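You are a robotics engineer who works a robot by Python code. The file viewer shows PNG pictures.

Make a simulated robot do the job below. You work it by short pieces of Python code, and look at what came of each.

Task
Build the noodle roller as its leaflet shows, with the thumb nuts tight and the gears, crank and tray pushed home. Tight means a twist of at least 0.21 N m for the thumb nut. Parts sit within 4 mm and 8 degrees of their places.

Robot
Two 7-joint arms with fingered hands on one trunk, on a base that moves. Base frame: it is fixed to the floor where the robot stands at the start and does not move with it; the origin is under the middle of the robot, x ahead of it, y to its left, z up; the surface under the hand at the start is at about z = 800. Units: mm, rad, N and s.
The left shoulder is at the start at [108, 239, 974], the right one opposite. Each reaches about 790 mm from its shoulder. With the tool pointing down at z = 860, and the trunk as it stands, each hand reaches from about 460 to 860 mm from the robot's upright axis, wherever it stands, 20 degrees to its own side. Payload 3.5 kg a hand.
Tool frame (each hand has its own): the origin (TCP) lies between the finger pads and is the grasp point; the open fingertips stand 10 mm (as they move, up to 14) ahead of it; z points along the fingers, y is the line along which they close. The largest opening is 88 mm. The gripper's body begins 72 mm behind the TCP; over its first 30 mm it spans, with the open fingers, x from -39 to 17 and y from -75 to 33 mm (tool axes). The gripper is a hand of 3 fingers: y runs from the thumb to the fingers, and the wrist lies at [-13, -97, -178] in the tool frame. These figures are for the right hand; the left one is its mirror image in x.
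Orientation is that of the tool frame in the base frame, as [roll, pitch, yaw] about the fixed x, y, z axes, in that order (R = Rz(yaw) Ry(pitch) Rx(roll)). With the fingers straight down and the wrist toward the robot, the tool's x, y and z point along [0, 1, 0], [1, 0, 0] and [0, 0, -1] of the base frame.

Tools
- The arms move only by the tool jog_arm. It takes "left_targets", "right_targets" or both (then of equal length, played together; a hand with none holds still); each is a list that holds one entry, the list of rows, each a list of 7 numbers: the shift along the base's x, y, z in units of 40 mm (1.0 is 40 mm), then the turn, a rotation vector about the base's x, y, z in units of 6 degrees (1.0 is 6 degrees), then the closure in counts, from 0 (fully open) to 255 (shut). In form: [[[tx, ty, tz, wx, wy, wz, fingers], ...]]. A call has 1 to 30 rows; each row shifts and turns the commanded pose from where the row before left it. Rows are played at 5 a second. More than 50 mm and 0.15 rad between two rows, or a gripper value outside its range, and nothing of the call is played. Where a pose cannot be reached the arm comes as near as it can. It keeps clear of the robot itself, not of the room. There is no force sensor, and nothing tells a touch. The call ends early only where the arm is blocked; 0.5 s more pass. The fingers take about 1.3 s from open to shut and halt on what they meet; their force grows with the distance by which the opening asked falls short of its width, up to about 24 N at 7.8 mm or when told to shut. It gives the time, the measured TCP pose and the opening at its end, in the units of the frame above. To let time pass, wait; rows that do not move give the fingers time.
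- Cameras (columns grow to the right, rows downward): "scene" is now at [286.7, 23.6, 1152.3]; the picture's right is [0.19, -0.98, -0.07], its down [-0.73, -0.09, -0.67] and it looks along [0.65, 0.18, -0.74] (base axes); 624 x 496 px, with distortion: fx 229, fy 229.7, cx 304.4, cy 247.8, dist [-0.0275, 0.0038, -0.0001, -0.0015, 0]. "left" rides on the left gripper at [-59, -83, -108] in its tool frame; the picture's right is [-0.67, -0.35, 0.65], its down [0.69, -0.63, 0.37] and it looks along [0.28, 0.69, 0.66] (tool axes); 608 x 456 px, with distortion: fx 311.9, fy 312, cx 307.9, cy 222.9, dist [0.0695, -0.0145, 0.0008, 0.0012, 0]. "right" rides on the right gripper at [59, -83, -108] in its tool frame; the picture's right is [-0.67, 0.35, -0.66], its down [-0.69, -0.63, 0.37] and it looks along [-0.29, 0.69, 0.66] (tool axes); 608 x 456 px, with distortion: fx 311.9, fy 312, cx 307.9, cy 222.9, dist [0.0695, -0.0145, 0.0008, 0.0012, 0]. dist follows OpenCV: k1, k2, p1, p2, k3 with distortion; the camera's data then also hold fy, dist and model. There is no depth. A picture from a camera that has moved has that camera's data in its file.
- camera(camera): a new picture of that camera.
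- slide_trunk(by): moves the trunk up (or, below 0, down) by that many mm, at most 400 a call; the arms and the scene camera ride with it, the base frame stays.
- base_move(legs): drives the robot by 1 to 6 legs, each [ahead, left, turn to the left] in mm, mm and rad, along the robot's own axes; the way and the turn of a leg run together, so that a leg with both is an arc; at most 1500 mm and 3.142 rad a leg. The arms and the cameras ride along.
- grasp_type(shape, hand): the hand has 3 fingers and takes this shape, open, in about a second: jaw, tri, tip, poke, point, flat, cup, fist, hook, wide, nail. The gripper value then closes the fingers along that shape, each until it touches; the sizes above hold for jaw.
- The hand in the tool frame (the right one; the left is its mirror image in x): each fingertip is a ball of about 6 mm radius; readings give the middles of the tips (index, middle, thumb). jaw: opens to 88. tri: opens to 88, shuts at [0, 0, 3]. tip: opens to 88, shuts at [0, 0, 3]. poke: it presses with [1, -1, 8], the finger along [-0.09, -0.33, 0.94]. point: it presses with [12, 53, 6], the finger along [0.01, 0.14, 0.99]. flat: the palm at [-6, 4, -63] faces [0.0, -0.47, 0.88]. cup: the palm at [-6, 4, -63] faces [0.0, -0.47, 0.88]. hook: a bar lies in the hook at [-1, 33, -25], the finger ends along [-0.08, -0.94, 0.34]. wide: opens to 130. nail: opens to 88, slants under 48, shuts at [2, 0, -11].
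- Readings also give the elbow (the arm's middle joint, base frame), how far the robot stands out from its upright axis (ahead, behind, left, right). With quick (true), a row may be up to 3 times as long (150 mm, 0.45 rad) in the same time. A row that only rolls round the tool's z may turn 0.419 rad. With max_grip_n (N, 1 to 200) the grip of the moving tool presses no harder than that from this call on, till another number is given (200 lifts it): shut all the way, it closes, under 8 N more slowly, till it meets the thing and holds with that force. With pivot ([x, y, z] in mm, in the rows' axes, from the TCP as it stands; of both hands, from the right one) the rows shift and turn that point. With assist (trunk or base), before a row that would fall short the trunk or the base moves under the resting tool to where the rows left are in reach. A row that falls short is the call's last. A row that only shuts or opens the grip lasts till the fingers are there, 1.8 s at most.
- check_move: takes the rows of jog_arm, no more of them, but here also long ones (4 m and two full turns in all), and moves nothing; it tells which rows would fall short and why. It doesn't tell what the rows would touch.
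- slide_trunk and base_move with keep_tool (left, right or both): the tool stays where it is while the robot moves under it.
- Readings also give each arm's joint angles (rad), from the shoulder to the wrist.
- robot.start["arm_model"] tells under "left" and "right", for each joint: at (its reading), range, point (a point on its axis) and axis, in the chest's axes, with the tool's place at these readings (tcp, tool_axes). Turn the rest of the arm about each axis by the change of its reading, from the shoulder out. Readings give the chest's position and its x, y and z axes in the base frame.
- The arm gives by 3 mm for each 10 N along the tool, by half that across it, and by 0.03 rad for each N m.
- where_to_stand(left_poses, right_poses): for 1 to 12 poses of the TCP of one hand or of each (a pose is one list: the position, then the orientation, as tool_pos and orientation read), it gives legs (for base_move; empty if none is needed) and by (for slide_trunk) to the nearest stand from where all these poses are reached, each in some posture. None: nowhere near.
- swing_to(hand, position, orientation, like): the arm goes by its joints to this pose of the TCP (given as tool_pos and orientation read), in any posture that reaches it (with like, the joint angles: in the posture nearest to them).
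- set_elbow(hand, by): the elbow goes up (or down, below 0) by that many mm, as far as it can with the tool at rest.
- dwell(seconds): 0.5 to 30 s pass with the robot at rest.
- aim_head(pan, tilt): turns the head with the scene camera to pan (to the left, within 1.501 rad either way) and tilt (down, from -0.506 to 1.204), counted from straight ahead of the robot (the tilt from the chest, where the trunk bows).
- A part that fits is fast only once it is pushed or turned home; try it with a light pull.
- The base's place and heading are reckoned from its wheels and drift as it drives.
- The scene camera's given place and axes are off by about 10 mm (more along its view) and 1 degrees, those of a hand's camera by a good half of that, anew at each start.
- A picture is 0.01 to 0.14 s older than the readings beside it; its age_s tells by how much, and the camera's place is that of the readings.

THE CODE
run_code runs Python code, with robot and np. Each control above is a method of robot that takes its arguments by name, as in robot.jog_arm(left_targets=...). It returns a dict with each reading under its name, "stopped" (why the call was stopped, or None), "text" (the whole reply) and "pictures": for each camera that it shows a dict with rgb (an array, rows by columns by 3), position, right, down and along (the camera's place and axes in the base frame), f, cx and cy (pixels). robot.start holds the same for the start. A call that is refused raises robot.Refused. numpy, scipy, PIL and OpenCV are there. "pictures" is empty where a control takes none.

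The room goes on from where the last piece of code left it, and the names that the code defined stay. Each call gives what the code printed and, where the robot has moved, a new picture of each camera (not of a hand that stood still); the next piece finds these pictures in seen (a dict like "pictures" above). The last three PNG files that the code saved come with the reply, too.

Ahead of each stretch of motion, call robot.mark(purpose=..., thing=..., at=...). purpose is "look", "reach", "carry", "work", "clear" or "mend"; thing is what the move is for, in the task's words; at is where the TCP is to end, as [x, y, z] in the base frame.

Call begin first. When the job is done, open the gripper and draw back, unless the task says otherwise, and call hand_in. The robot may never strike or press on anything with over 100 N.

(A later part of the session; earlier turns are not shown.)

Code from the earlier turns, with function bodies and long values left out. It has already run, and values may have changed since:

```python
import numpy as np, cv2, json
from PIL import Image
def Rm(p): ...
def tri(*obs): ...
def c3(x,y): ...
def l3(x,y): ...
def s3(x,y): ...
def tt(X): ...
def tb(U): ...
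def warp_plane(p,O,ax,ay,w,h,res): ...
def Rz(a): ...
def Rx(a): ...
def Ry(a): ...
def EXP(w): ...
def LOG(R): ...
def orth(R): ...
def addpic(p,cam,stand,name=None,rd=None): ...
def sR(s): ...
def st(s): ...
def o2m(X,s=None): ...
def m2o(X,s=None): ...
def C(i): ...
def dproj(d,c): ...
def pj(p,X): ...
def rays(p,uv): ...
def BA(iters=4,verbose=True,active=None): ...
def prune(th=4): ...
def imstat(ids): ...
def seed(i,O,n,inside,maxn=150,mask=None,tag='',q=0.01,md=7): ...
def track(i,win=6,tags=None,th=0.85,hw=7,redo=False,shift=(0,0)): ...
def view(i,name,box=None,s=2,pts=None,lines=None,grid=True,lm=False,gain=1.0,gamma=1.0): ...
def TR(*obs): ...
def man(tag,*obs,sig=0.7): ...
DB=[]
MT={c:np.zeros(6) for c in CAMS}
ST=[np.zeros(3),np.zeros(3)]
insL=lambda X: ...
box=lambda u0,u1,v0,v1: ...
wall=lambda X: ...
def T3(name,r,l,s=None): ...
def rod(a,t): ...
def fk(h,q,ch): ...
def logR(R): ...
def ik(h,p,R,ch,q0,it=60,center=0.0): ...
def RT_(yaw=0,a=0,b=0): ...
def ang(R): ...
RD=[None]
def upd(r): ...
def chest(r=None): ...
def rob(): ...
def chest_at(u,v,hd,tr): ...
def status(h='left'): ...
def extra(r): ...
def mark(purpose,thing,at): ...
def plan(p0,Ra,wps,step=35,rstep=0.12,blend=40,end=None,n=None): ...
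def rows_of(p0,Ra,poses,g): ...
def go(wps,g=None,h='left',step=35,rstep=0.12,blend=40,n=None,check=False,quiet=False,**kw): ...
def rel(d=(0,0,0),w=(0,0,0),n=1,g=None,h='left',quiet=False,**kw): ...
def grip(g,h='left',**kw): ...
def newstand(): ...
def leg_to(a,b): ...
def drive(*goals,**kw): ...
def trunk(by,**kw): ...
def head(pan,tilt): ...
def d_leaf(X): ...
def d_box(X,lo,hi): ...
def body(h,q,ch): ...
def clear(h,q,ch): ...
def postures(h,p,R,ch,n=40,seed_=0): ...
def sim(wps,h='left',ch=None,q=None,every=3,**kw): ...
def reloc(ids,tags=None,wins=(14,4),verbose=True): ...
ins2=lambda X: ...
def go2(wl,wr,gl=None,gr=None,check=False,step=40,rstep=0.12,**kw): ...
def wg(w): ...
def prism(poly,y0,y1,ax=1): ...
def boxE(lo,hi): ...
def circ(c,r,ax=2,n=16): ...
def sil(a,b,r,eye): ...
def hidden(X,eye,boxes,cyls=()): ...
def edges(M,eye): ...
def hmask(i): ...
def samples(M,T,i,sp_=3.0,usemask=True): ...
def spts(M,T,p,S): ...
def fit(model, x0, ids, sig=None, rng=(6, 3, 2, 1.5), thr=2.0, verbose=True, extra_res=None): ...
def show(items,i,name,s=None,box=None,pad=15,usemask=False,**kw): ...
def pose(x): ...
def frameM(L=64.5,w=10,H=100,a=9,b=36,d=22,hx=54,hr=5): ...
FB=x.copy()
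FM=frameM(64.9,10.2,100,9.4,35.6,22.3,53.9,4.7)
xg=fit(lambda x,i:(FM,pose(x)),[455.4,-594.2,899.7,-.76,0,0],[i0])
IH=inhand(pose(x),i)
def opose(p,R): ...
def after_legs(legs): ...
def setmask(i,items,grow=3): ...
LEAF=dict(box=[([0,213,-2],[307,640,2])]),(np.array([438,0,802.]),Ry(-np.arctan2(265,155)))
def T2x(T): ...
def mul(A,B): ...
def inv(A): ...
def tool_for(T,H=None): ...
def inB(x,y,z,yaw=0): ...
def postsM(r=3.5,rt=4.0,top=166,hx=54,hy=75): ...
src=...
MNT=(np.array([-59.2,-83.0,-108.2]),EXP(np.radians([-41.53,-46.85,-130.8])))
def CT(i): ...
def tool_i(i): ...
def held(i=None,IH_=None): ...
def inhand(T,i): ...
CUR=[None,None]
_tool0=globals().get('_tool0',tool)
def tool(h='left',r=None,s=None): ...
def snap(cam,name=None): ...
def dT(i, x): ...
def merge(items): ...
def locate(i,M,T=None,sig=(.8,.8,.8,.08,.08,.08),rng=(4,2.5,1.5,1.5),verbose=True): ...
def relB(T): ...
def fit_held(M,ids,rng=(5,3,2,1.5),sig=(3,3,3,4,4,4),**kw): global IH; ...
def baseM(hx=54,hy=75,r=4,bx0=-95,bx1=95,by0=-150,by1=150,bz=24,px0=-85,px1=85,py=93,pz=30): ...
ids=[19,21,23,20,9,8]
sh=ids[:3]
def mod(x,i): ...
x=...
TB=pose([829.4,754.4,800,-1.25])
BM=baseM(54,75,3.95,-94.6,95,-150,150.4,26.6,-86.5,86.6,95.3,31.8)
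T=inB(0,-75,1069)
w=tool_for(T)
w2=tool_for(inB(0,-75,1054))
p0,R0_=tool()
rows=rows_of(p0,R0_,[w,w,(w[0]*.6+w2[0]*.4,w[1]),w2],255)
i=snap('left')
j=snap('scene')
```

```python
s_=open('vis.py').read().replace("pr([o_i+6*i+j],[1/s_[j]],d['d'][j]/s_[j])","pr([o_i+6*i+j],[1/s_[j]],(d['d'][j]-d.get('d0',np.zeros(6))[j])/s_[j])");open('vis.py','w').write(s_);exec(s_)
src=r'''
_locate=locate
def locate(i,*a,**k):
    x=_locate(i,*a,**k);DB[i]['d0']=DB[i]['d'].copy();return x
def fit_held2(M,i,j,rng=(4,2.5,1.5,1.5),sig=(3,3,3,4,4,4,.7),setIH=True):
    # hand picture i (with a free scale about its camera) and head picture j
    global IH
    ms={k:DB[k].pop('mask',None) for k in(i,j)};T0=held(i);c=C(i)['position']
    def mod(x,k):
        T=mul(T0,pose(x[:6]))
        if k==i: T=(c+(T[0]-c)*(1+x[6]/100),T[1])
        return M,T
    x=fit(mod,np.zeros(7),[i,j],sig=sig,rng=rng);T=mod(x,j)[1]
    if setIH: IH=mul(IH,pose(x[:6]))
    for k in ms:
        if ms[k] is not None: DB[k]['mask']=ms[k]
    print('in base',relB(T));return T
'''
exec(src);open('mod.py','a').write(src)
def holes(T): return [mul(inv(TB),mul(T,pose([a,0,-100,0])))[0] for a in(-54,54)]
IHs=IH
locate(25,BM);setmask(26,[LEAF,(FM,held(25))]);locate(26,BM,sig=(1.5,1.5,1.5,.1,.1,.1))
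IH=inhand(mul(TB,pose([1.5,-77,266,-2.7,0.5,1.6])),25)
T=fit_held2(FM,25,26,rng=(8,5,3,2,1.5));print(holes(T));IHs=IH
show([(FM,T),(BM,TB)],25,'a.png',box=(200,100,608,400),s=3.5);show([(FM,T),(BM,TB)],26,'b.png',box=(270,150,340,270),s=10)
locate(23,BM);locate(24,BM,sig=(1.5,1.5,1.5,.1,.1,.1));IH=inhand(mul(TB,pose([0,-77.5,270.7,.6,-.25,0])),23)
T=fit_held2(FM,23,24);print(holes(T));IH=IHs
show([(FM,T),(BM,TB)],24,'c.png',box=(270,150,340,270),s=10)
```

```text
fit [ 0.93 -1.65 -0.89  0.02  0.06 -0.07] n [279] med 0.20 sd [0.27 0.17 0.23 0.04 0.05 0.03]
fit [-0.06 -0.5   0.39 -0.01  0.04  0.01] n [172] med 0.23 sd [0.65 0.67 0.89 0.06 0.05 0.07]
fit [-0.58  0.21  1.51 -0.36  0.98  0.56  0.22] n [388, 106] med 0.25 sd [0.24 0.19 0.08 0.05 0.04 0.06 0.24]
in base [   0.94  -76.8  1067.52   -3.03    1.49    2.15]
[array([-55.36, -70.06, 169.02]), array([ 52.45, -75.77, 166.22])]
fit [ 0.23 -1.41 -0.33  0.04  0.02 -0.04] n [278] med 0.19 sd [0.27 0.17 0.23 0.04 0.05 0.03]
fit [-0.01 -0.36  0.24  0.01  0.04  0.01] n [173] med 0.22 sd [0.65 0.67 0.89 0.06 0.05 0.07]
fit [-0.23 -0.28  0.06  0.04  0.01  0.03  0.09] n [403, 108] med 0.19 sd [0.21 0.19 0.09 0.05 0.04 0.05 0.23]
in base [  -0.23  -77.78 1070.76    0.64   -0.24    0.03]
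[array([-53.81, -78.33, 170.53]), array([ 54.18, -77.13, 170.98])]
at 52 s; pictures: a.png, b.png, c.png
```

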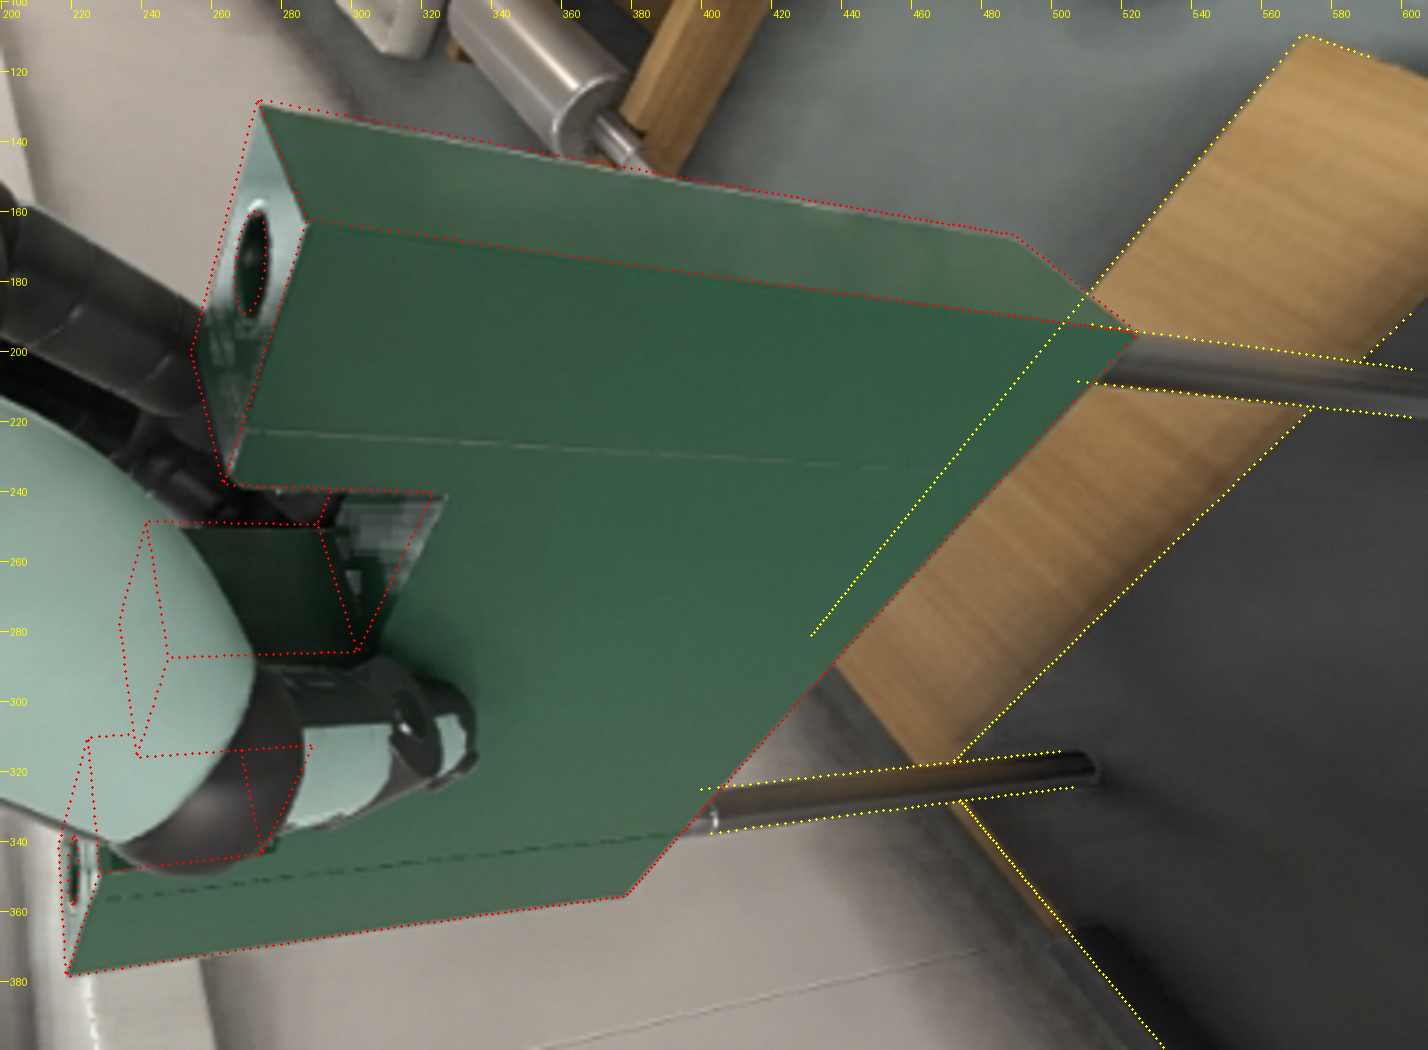

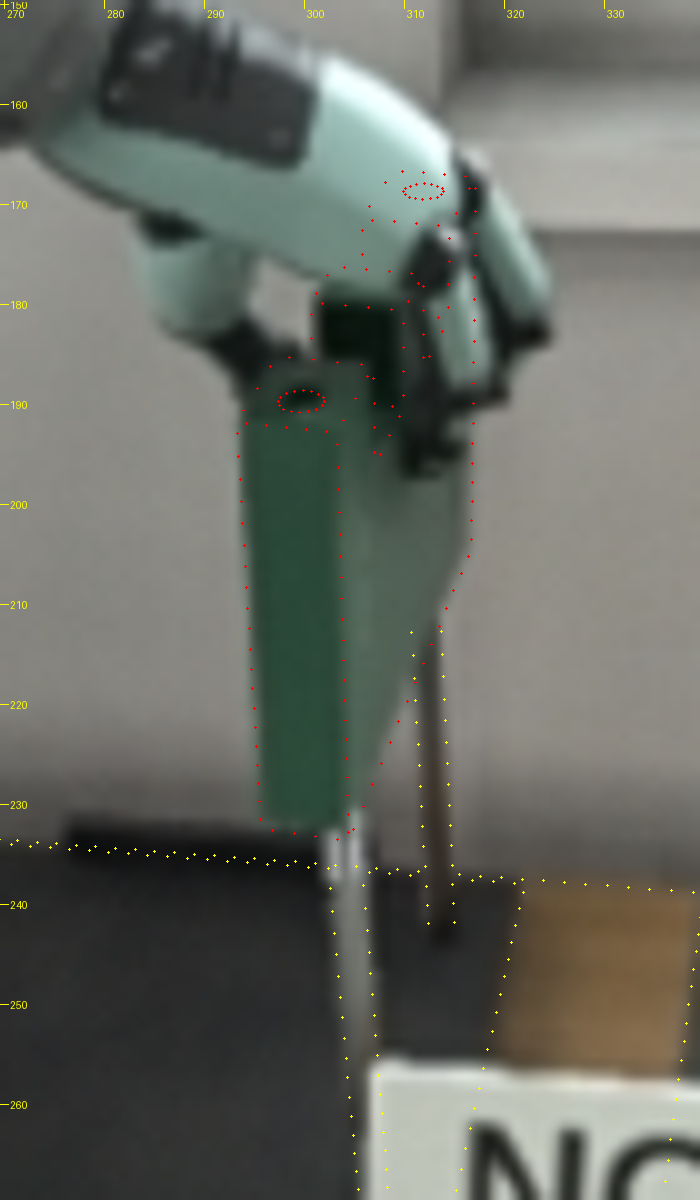

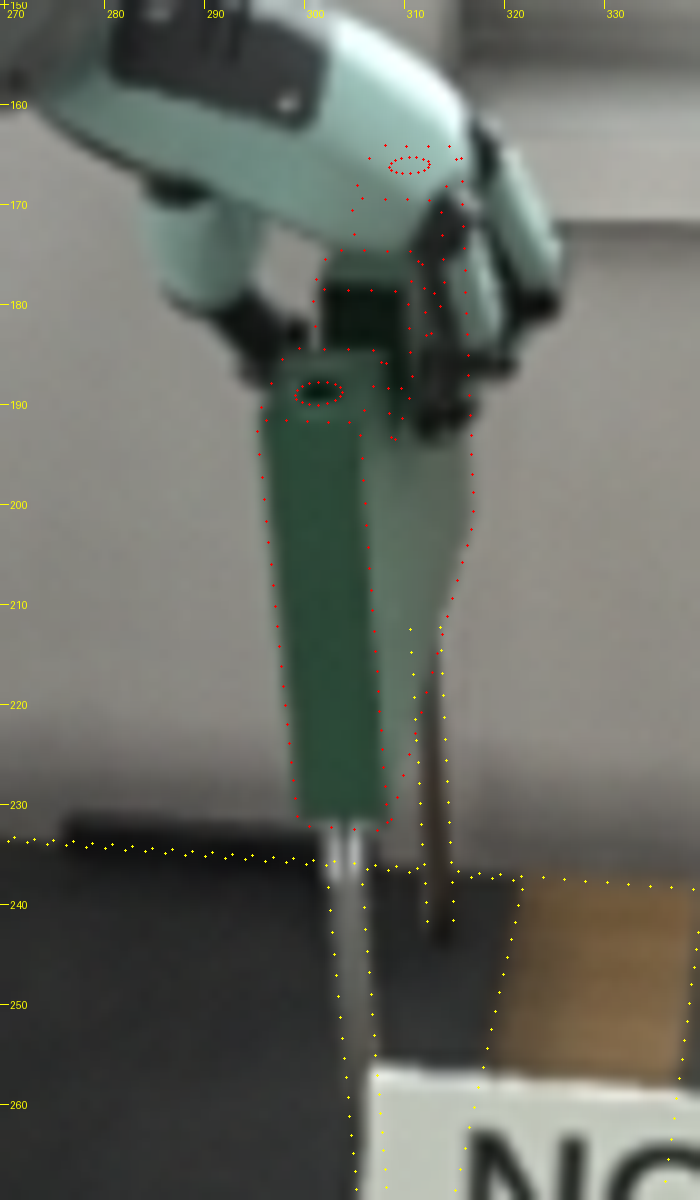

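```python
src=r'''
def look(M=None,B=None,scene=True,rng=(8,5,3,2,1.5),**kw):
    i=snap('left');B=B or BM
    if M is not None: setmask(i,[(M,held(i))],6)
    locate(i,B,verbose=False)
    j=None
    if scene:
        j=snap('scene');setmask(j,[LEAF]+([(M,held(i))] if M is not None else []));locate(j,B,sig=(1.5,1.5,1.5,.1,.1,.1),verbose=False)
    print('pics',i,j,'d',DB[i]['d'][:3])
    if M is not None:
        if scene: fit_held2(M,i,j,rng=rng,**kw)
        else: fit_held(M,[i],rng=rng,**kw)
    return i,j
'''
exec(src);open('mod.py','a').write(src)
mark("mend","side frame",[827,678,1037])
rel((0,0,10),n=2)
i,j=look(FM);T=held(i);print(holes(T))
show([(FM,T),(BM,TB)],i,'a.png',box=(200,100,608,400),s=3);show([(FM,T),(BM,TB)],j,'b.png',box=(270,150,340,270),s=8)
```

```text
left tcp [ 829.97  678.76 1034.8 ] ang [-91.18  25.67  -1.87] w 10.6 q [1.388, 1.058, -0.648, 1.459, 2.08, -1.456, -0.522] elb [ 560.  954. 1086.] rob [167.96 583.94  -9.09] tr [-174.0, 281.0] t 53.0  
pics 27 28 d [ 0.26 -1.36 -1.28]
fit [ 0.85  0.43 -2.02 -0.03  1.87 -1.21  0.13] n [385, 107] med 0.26 sd [0.22 0.18 0.08 0.05 0.04 0.06 0.22]
in base [   5.66  -75.31 1065.3    -3.03    3.86    1.24]
[array([-54.75, -69.94, 169.19]), array([ 52.86, -75.64, 161.92])]
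at 53 s; pictures: scene, left, a.png, b.png
```

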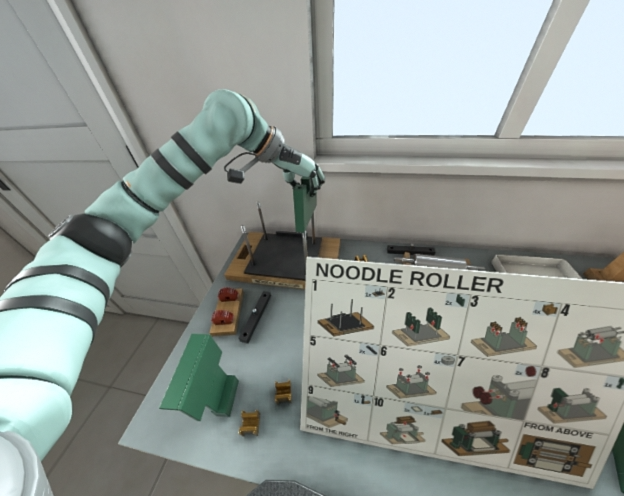

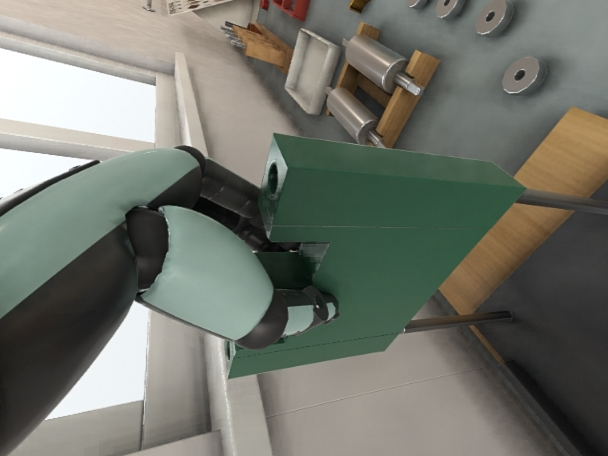

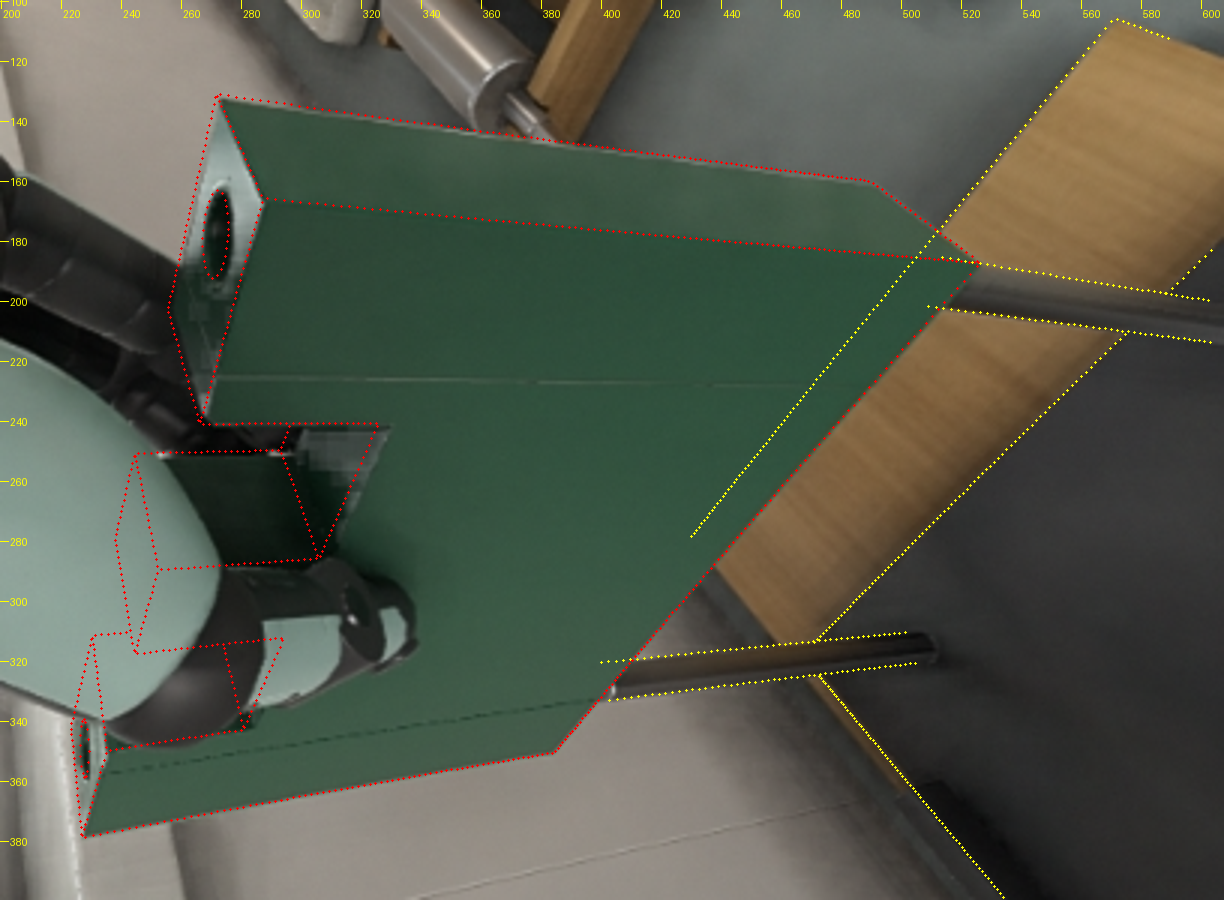

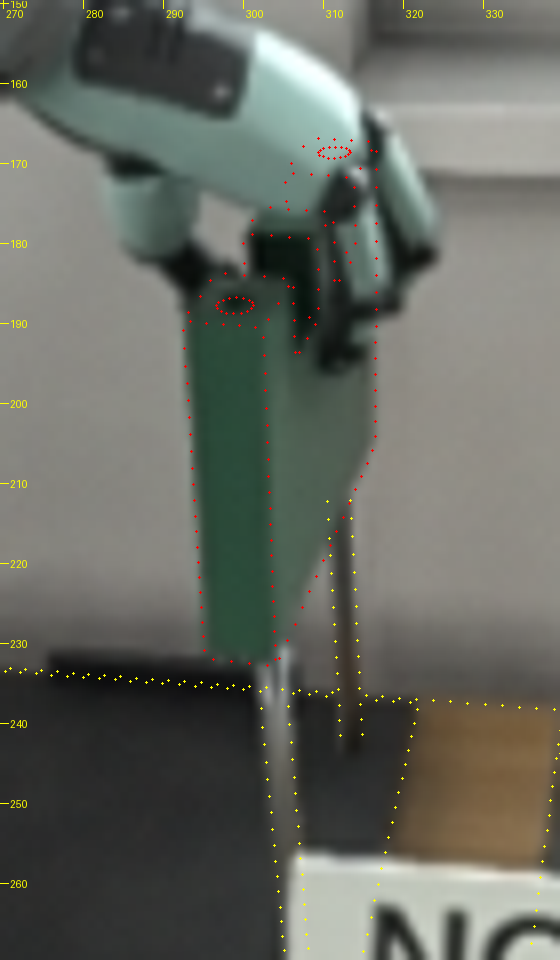

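```python
def frameAt(y,zb,pitch=0,x=0,yaw=0): return mul(mul(TB,pose([x,y,zb-800,yaw,pitch,0])),pose([0,0,100,0]))
w1=tool_for(frameAt(-75.2,966,3.8,yaw=0.2));w2=tool_for(frameAt(-75,961.5,0.5))
p0,R0_=tool();rows=rows_of(p0,R0_,plan(p0,R0_,[w1],n=2)+[w1]+plan(*w1,[w2],n=3),255);r=upd(robot.jog_arm(left_targets=[rows]));status();print('aim',w2[0])
i,j=look(FM);T=held(i);print(holes(T))
```

```text
left tcp [ 827.41  677.24 1033.7 ] ang [-87.12  29.16  -3.87] w 10.1 q [1.332, 1.089, -0.625, 1.564, 1.962, -1.344, -0.475] elb [ 555.  966. 1078.] rob [167.96 583.94  -9.09] tr [-174.0, 281.0] t 54.4  
aim [ 826.62  677.88 1030.88]
pics 29 30 d [ 0.75 -1.28 -1.26]
fit [ 3.83 -1.47  1.22 -3.23  3.54  2.57  0.36] n [294, 100] med 0.23 sd [0.25 0.2  0.09 0.05 0.04 0.08 0.24]
in base [   5.9   -77.   1064.07   -3.14    3.79    2.2 ]
[array([-54.29, -69.86, 167.94]), array([ 53.31, -75.76, 160.79])]
at 54 s; pictures: scene, left
```

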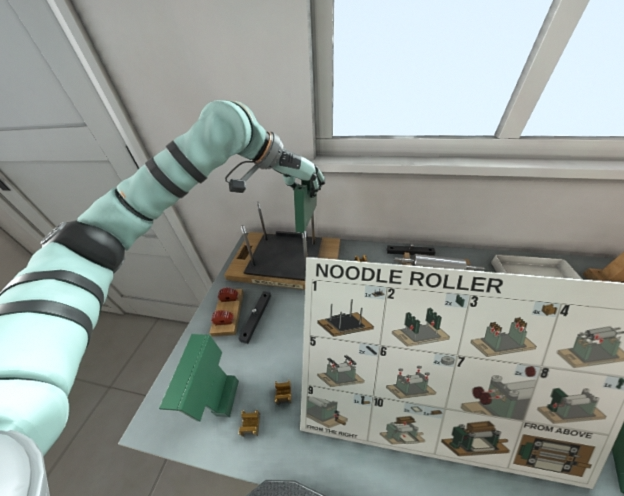

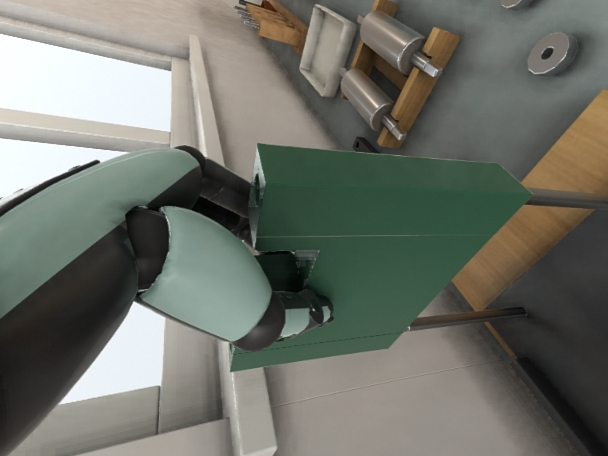

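```python
rel((0,0,15),(0,1.5,-2.0),n=3)
i=snap('left');IH=inhand(frameAt(-76,976,1,yaw=-1),i)
i,j=look(FM,rng=(14,10,8,5,3,2,1.5));T=held(i);print(holes(T))
show([(FM,T),(BM,TB)],i,'a.png',box=(200,100,608,400),s=3);show([(FM,T),(BM,TB)],j,'b.png',box=(270,150,340,270),s=8)
```

```text
left tcp [ 826.25  677.07 1043.3 ] ang [-89.58  27.39  -3.76] w 10.1 q [1.372, 1.079, -0.627, 1.508, 2.051, -1.412, -0.506] elb [ 556.  961. 1087.] rob [167.76 583.98  -9.09] tr [-174.0, 281.0] t 55.5  
pics 32 33 d [ 1.66 -1.33 -0.87]
fit [ 1.19 -0.42  0.15 -4.3   0.17  1.87  0.  ] n [349, 111] med 0.28 sd [0.22 0.18 0.08 0.05 0.04 0.06 0.22]
in base [   0.89  -76.11 1074.75   -5.27    1.3     1.82]
[array([-54.84, -67.78, 176.05]), array([ 52.68, -77.7 , 173.59])]
at 55 s; pictures: scene, left, a.png, b.png
```

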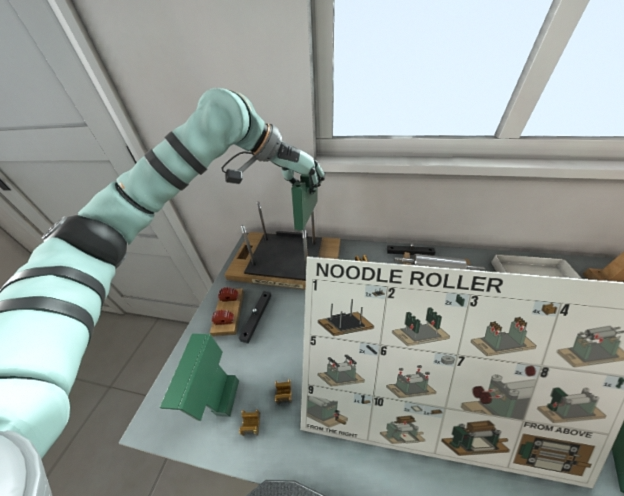

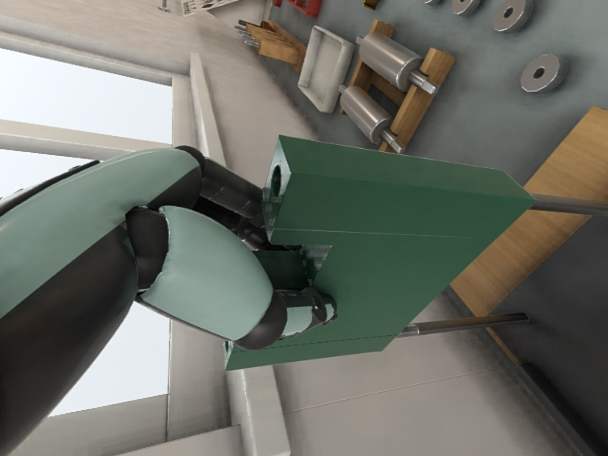

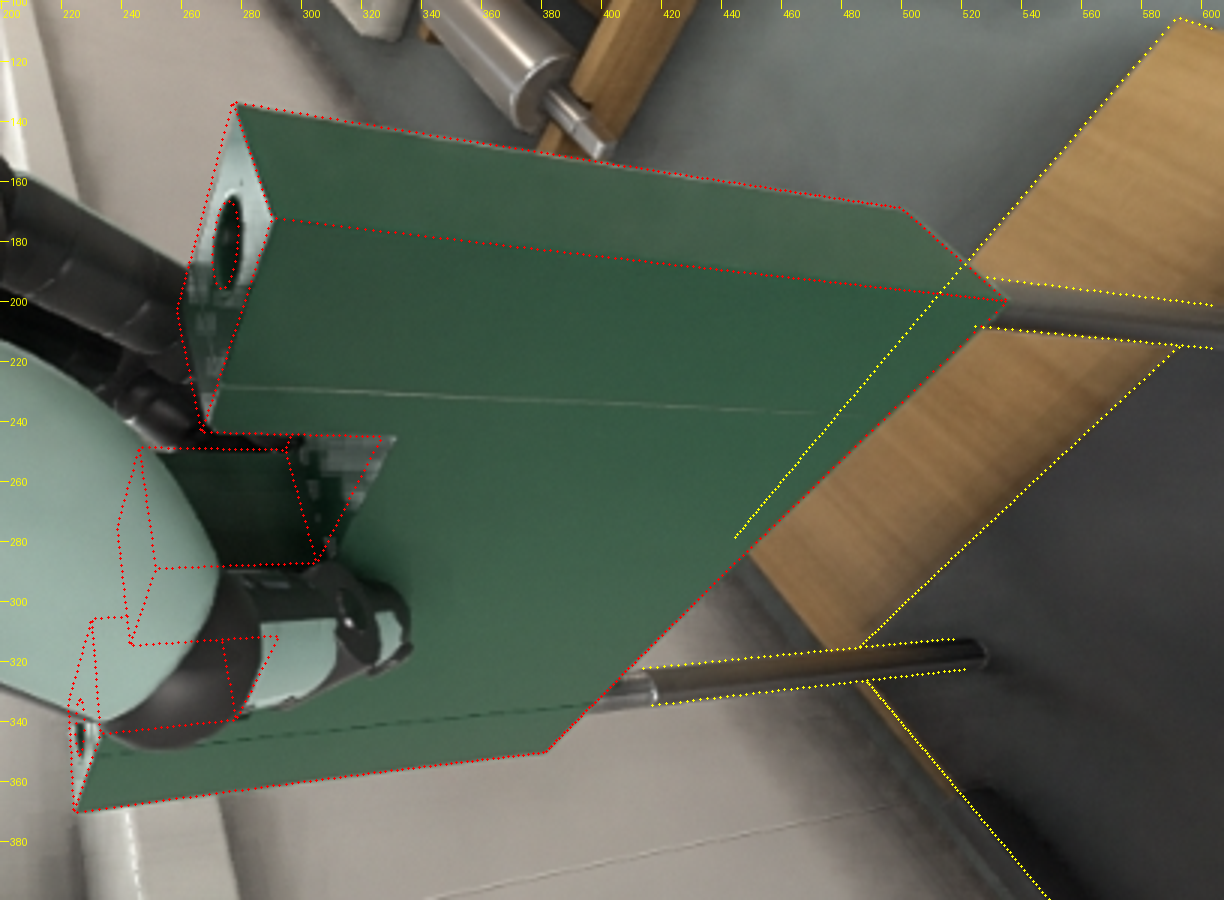

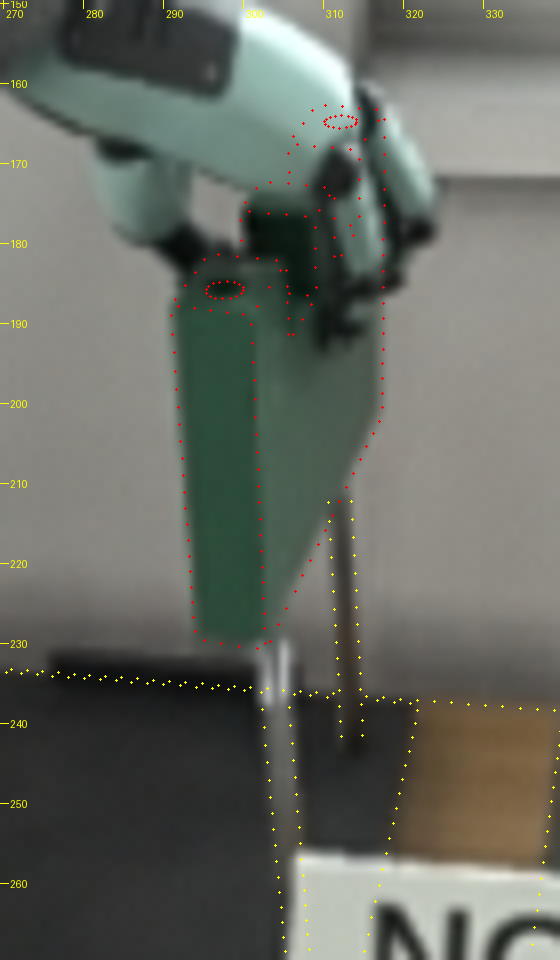

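```python
Ts={14:pose(FB[:4]),16:pose(xg),32:held(32),23:mul(TB,pose([-.2,-77.8,270.7,.64,-.24,0]))}
sv={k:DB[k].pop('mask',None) for k in Ts};ks=list(Ts)
def mod(x,i):
    k=8+6*ks.index(i);return frameM(*x[:8]),mul(Ts[i],pose(x[k:k+6]))
x=fit(mod,np.r_[64.9,10.2,100,9.4,35.6,23.5,53.9,4.7,np.zeros(24)],ks,sig=np.r_[.5,.3,.02,.5,.5,1,.02,.3,[.3]*6,[2]*18],rng=(4,2.5,1.5,1.5))
for k in sv:
    if sv[k] is not None: DB[k]['mask']=sv[k]
FM=frameM(*x[:8])
fit_held2(FM,32,33);print(holes(held(32)))
go(tool_for(frameAt(-75,974.5)),n=3)
i,j=look(FM,rng=(5,3,2,1.5));print(holes(held(i)))
```

```text
fit [ 64.65   9.8  100.     9.01  35.38  23.79  53.9    4.87   1.     0.14   0.66   0.23  -0.07   0.03   0.87   0.8    0.37   0.08   0.07  -0.18  -0.35
   0.48  -0.02   0.15  -0.07  -0.05  -0.48   0.77   0.13   0.    -0.16  -0.17] n [375, 368, 379, 430] med 0.23 sd [0.08 0.03 0.01 0.14 0.11 0.09 0.01 0.09 0.12 0.1  0.15 0.08 0.08 0.09 0.12 0.14 0.07 0.06 0.04 0.07 0.13 0.13 0.08 0.05 0.04 0.07 0.12 0.13 0.08
 0.05 0.04 0.06]
fit [-0.15  0.36 -0.03  0.14 -0.06 -0.06 -0.18] n [380, 110] med 0.24 sd [0.23 0.17 0.08 0.05 0.04 0.06 0.22]
in base [   0.78  -75.74 1074.73   -5.14    1.24    1.77]
[array([-54.87, -67.64, 175.97]), array([ 52.67, -77.31, 173.64])]
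left tcp [ 827.1   678.73 1044.8 ] ang [-83.74  28.65  -5.36] w 10.2 q [1.346, 1.105, -0.627, 1.581, 1.946, -1.332, -0.405] elb [ 554.  969. 1086.] rob [167.86 583.96  -9.09] tr [-174.0, 281.0] t 56.4  
pics 34 35 d [ 1.24 -0.08  0.55]
fit [-1.4   1.59 -0.22  3.31 -1.04 -2.59 -0.63] n [386, 106] med 0.21 sd [0.23 0.16 0.08 0.05 0.04 0.06 0.22]
in base [  -1.55  -73.12 1074.75    3.31   -1.05   -2.24]
[array([-53.39, -80.03, 173.85]), array([ 54.41, -73.8 , 175.83])]
at 56 s; pictures: scene, left
```

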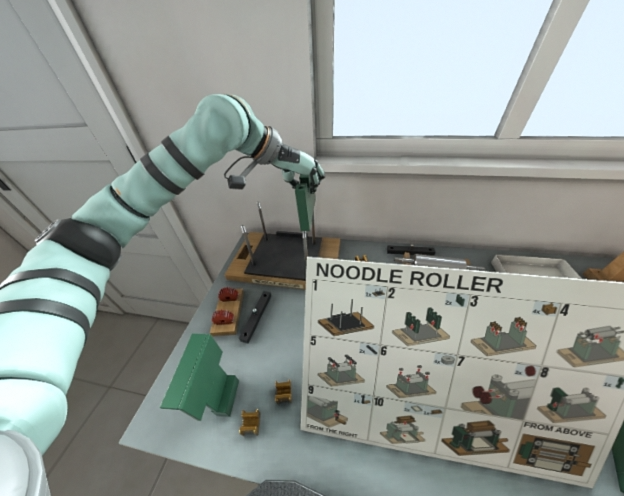

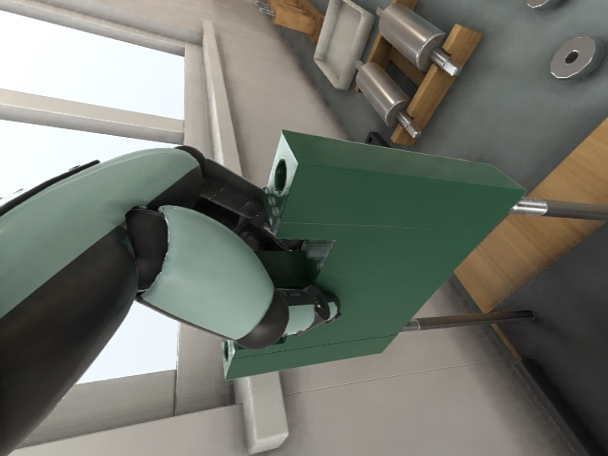

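```python
IHnow=IH;IH23=inhand(mul(TB,pose([-.23,-77.78,270.76,.64,-.24,.03])),23)
print('now rel to 23',T2x(mul(inv(IH23),IHnow)))
IH=IH23
w=tool_for(frameAt(-75,975));p0,R0_=tool();rows=rows_of(p0,R0_,plan(p0,R0_,[w],n=3)+[w]*6,255);r=upd(robot.jog_arm(left_targets=[rows]));status()
i,j=look(FM,rng=(10,7,5,3,2,1.5));print(holes(held(i)));print('now rel to 23',T2x(mul(inv(IH23),IH)))
```

```text
now rel to 23 [ 1.88  0.22  0.46 -2.49  1.69  0.65]
left tcp [ 826.74  676.46 1045.2 ] ang [-90.96  25.9   -2.04] w 10.7 q [1.403, 1.066, -0.649, 1.471, 2.084, -1.463, -0.497] elb [ 563.  951. 1090.] rob [167.86 583.96  -9.09] tr [-174.0, 281.0] t 58.2  
pics 36 37 d [-0.24 -1.95 -0.9 ]
fit [ 1.76 -1.34  0.24 -5.44  1.61  2.75 -0.19] n [381, 115] med 0.25 sd [0.21 0.18 0.1  0.05 0.04 0.06 0.22]
in base [   0.31  -76.9  1075.36   -5.48    1.62    2.64]
[array([-55.79, -66.9 , 177.04]), array([ 51.67, -77.2 , 173.98])]
now rel to 23 [ 1.76 -1.34  0.24 -5.44  1.61  2.75]
at 58 s; pictures: scene, left
```

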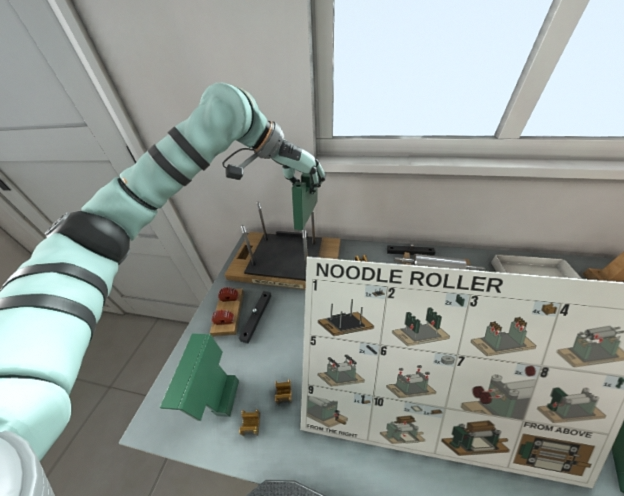

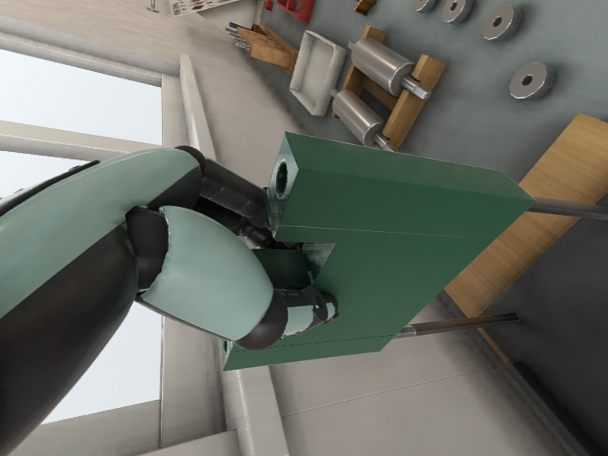

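```python
for k in (17,19,21,23,25,27,29,32,34,36):
    print(k,DB[k]['rd']['left_fingertips'],DB[k]['rd']['left_width'],DB[k]['rd']['time_s'])
T=held(36);t,R=tool_i(36)
for tp in RD[0]['left_fingertips']: print('tip in frame',T[1].T@(t+R@np.array(tp)-T[0]))
ims=[view(k,None,(170,130,370,380),3,gamma=.6) for k in (23,32,34,36)]
Image.fromarray(np.vstack([np.hstack(ims[:2]),np.hstack(ims[2:])])).save('a.png')
ims=[view(k,None,(270,145,340,240),6,gamma=.7) for k in (24,33,35,37)]
Image.fromarray(np.hstack(ims)).save('b.png')
```

```text
17 [[-4.8, 12.1, 4.0], [8.9, 12.1, 3.1], [-0.5, -13.7, 2.2]] 10.6 34.8
19 [[-4.1, 11.9, 3.9], [8.9, 12.0, 2.7], [0.4, -14.4, 3.3]] 10.7 46.6
21 [[-4.1, 11.9, 3.9], [8.9, 12.0, 2.7], [0.4, -14.4, 3.3]] 10.7 49.8
23 [[-4.1, 11.9, 3.9], [8.9, 12.0, 2.7], [0.4, -14.4, 3.3]] 10.7 50.8
25 [[-4.9, 11.1, 4.1], [9.8, 12.8, 3.0], [2.7, -15.3, 2.5]] 11.0 52.1
27 [[-5.5, 11.6, 4.1], [9.8, 12.8, 3.0], [2.2, -14.8, 2.1]] 10.6 53.0
29 [[-5.5, 11.6, 4.1], [9.8, 12.9, 4.4], [5.2, -14.0, 2.0]] 10.1 54.4
32 [[-6.9, 10.9, 4.4], [8.3, 13.0, 4.1], [2.9, -15.7, 2.3]] 10.1 55.5
34 [[-6.9, 10.9, 4.4], [10.1, 11.6, 3.1], [1.4, -15.1, 2.4]] 10.2 56.4
36 [[-6.9, 10.9, 4.4], [8.3, 13.1, 2.6], [2.1, -14.0, 2.4]] 10.7 58.2
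tip in frame [ -4.39 -13.49 -36.19]
tip in frame [  8.38 -13.93 -27.47]
tip in frame [  0.55  12.31 -32.3 ]
at 58 s; pictures: a.png, b.png
```

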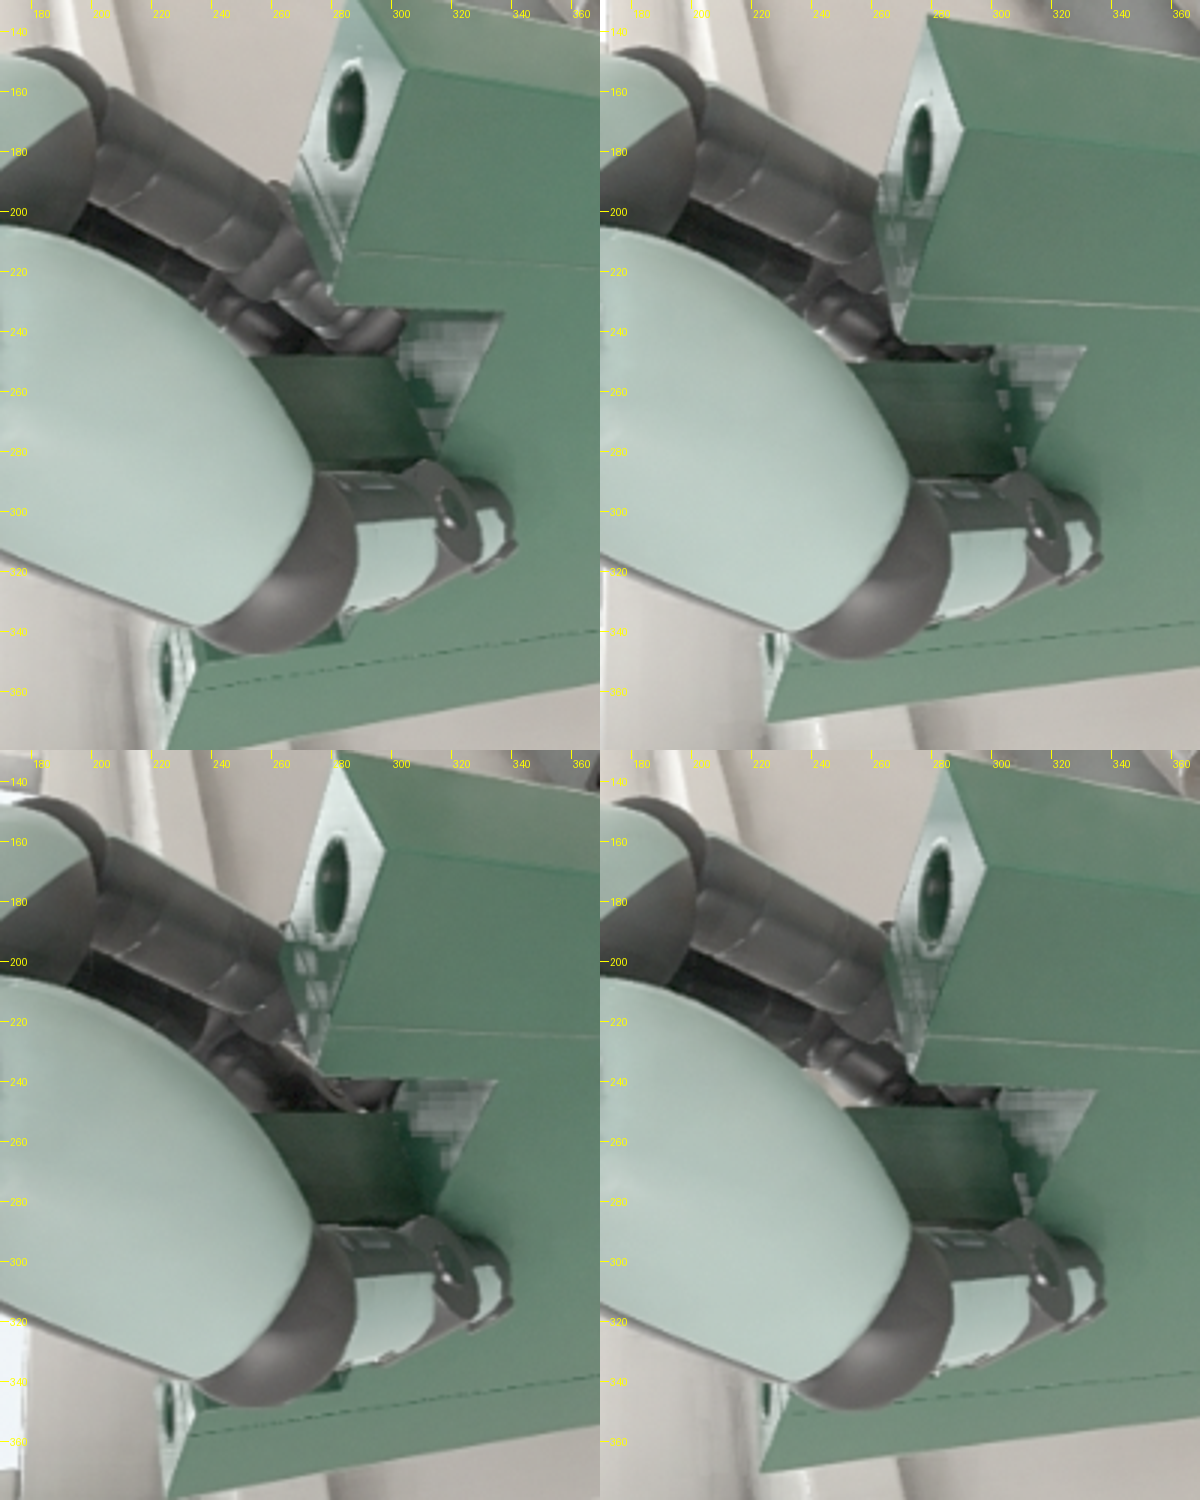

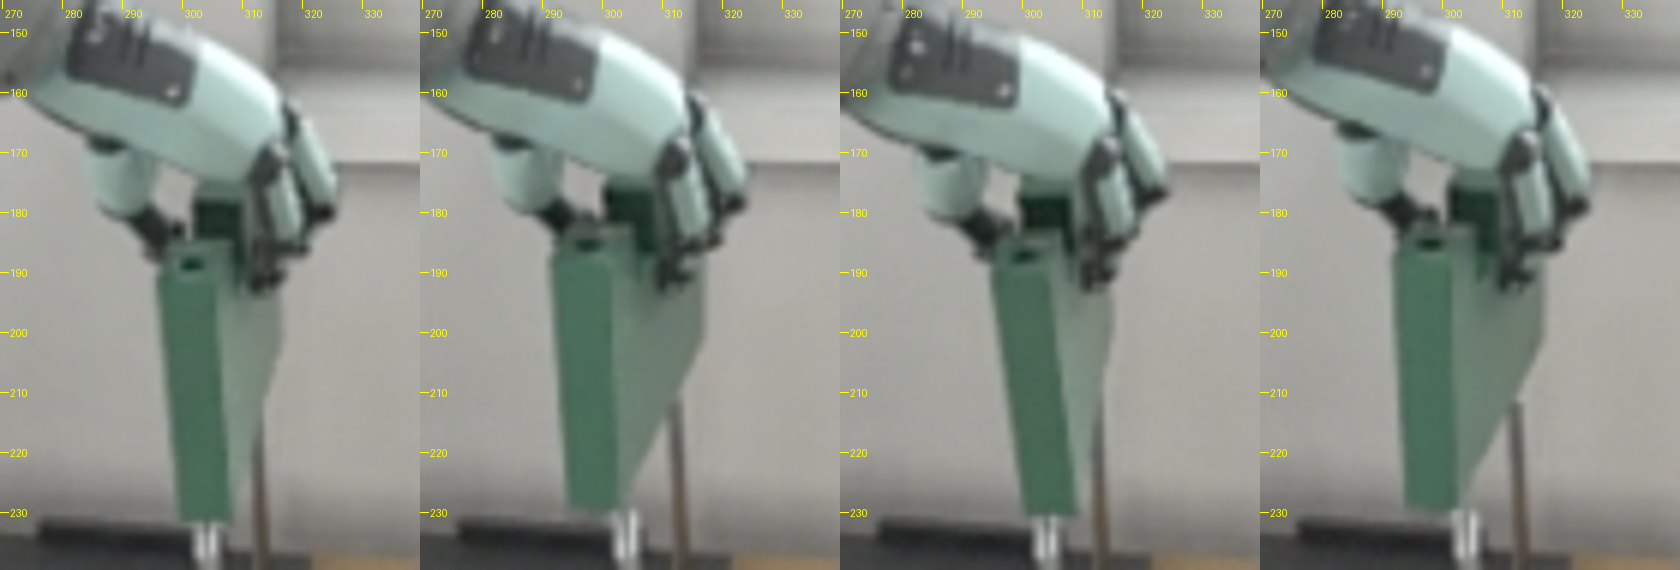

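```python
w=tool_for(frameAt(-75,974.5));p0,R0_=tool();rows=rows_of(p0,R0_,plan(p0,R0_,[w],n=6)+[w]*3,255);r=upd(robot.jog_arm(left_targets=[rows]));status();print(r['left_fingertips'])
i,j=look(FM,rng=(10,7,5,3,2,1.5));print(holes(held(i)));print('now rel to 23',T2x(mul(inv(IH23),IH)))
```

```text
left tcp [ 827.2   679.22 1043.6 ] ang [-83.85  27.62  -5.13] w 10.7 q [1.356, 1.098, -0.634, 1.559, 1.969, -1.349, -0.405] elb [ 555.  966. 1085.] rob [167.86 583.96  -9.09] tr [-174.0, 281.0] t 60.1  
[[-6.9, 10.9, 4.4], [8.3, 13.1, 2.6], [2.1, -14.0, 2.4]]
pics 38 39 d [ 0.74 -1.68  0.53]
fit [ 0.35 -0.42 -0.19 -0.11  0.14  0.27 -0.47] n [374, 101] med 0.22 sd [0.22 0.17 0.08 0.05 0.04 0.07 0.22]
in base [   0.16  -74.37 1073.21    0.17   -0.03    0.15]
[array([-53.78, -74.27, 173.18]), array([ 54.22, -73.94, 173.24])]
now rel to 23 [ 2.07 -1.78  0.01 -5.55  1.75  3.02]
at 60 s; pictures: scene, left
```

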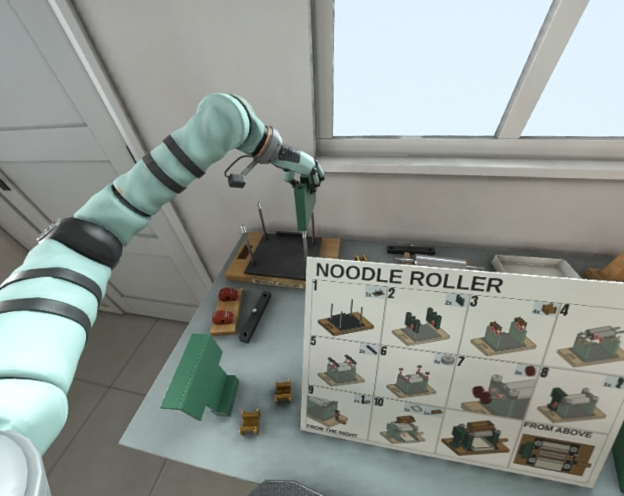

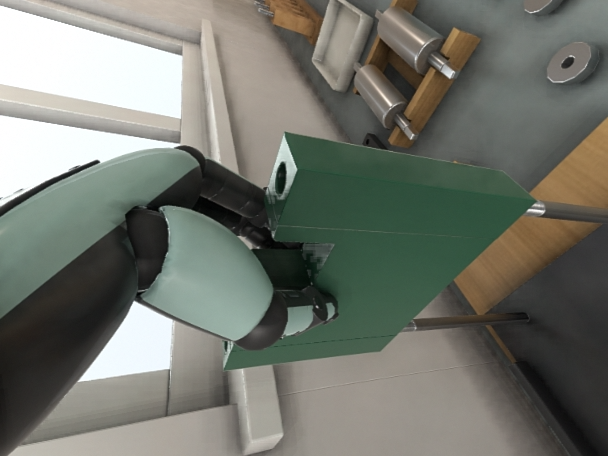

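```python
mark("carry","side frame",[827,679,902])
w1=tool_for(frameAt(-75,972));w2=tool_for(frameAt(-75,963))
p0,R0_=tool();rows=rows_of(p0,R0_,[w1]+plan(*w1,[w2],n=3),255);r=upd(robot.jog_arm(left_targets=[rows]));status();print('aim',w2[0])
i,j=look(FM);print(holes(held(i)))
```

```text
left tcp [ 826.62  676.89 1034.1 ] ang [-83.85  27.62  -5.13] w 10.7 q [1.337, 1.093, -0.634, 1.567, 1.95, -1.33, -0.412] elb [ 555.  964. 1082.] rob [167.86 583.96  -9.09] tr [-174.0, 281.0] t 61.4  
aim [ 826.21  677.98 1033.18]
pics 40 41 d [ 0.68 -0.99 -0.18]
fit [-0.24  0.25  0.17 -0.04  0.1   0.02 -0.22] n [379, 106] med 0.24 sd [0.24 0.17 0.08 0.05 0.04 0.06 0.23]
in base [   0.63  -75.84 1063.38    0.08    0.14    0.21]
[array([-53.61, -75.55, 163.51]), array([ 54.39, -75.4 , 163.24])]
at 61 s; pictures: scene, left
```

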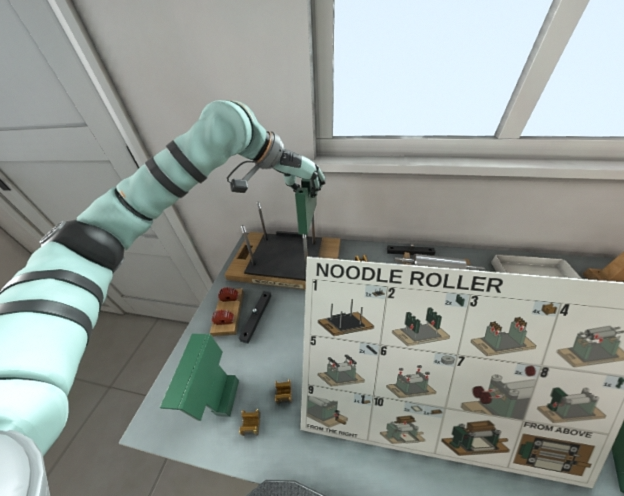

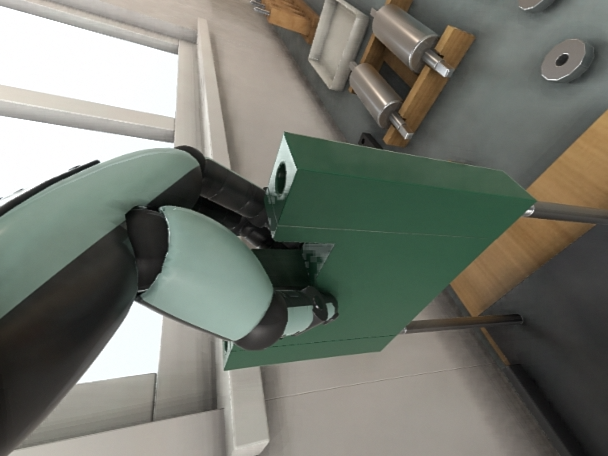

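```python
p,R=tool();R2_=Ry(np.radians(12))@R
print(ang(R2_))
zb=held()[0][2]-100
c=p+R@[1,0,3];f=lambda dz,Rn:(c+[0,0,dz]-Rn@[1,0,3],Rn)
go([f(-55,R),f(-105,R2_),f(835-zb,R2_)],step=14,blend=10);print('aim',f(835-zb,R2_)[0])
i=snap('left');setmask(i,[(FM,frameAt(-75,835))],6);locate(i,BM);IH=inhand(frameAt(-75,835),i);fit_held(FM,[i],rng=(8,5,3,2,1.5))
```

```text
[-84.29  15.34  -3.95]
left tcp [827.78 676.55 904.3 ] ang [-84.6   15.47  -4.1 ] w 10.6 q [1.176, 0.972, -0.686, 1.421, 1.972, -1.288, -0.534] elb [ 554.  951. 1025.] rob [167.86 583.96  -9.09] tr [-174.0, 281.0] t 63.9  
aim [827.55 676.96 905.43]
fit [ 0.75 -0.12  0.64  0.02  0.04 -0.09] n [43] med 0.27 sd [0.22 0.15 0.36 0.05 0.05 0.04]
fit [ 1.94  0.43 -0.74  0.56  0.87 -0.01] n [392] med 0.18 sd [0.06 0.09 0.09 0.05 0.04 0.05]
held at [829.71 679.8  934.26  -0.69   0.87  -0.01] in base [  1.94 -74.57 934.26   0.56   0.87  -0.01]
at 64 s; pictures: scene, left
```

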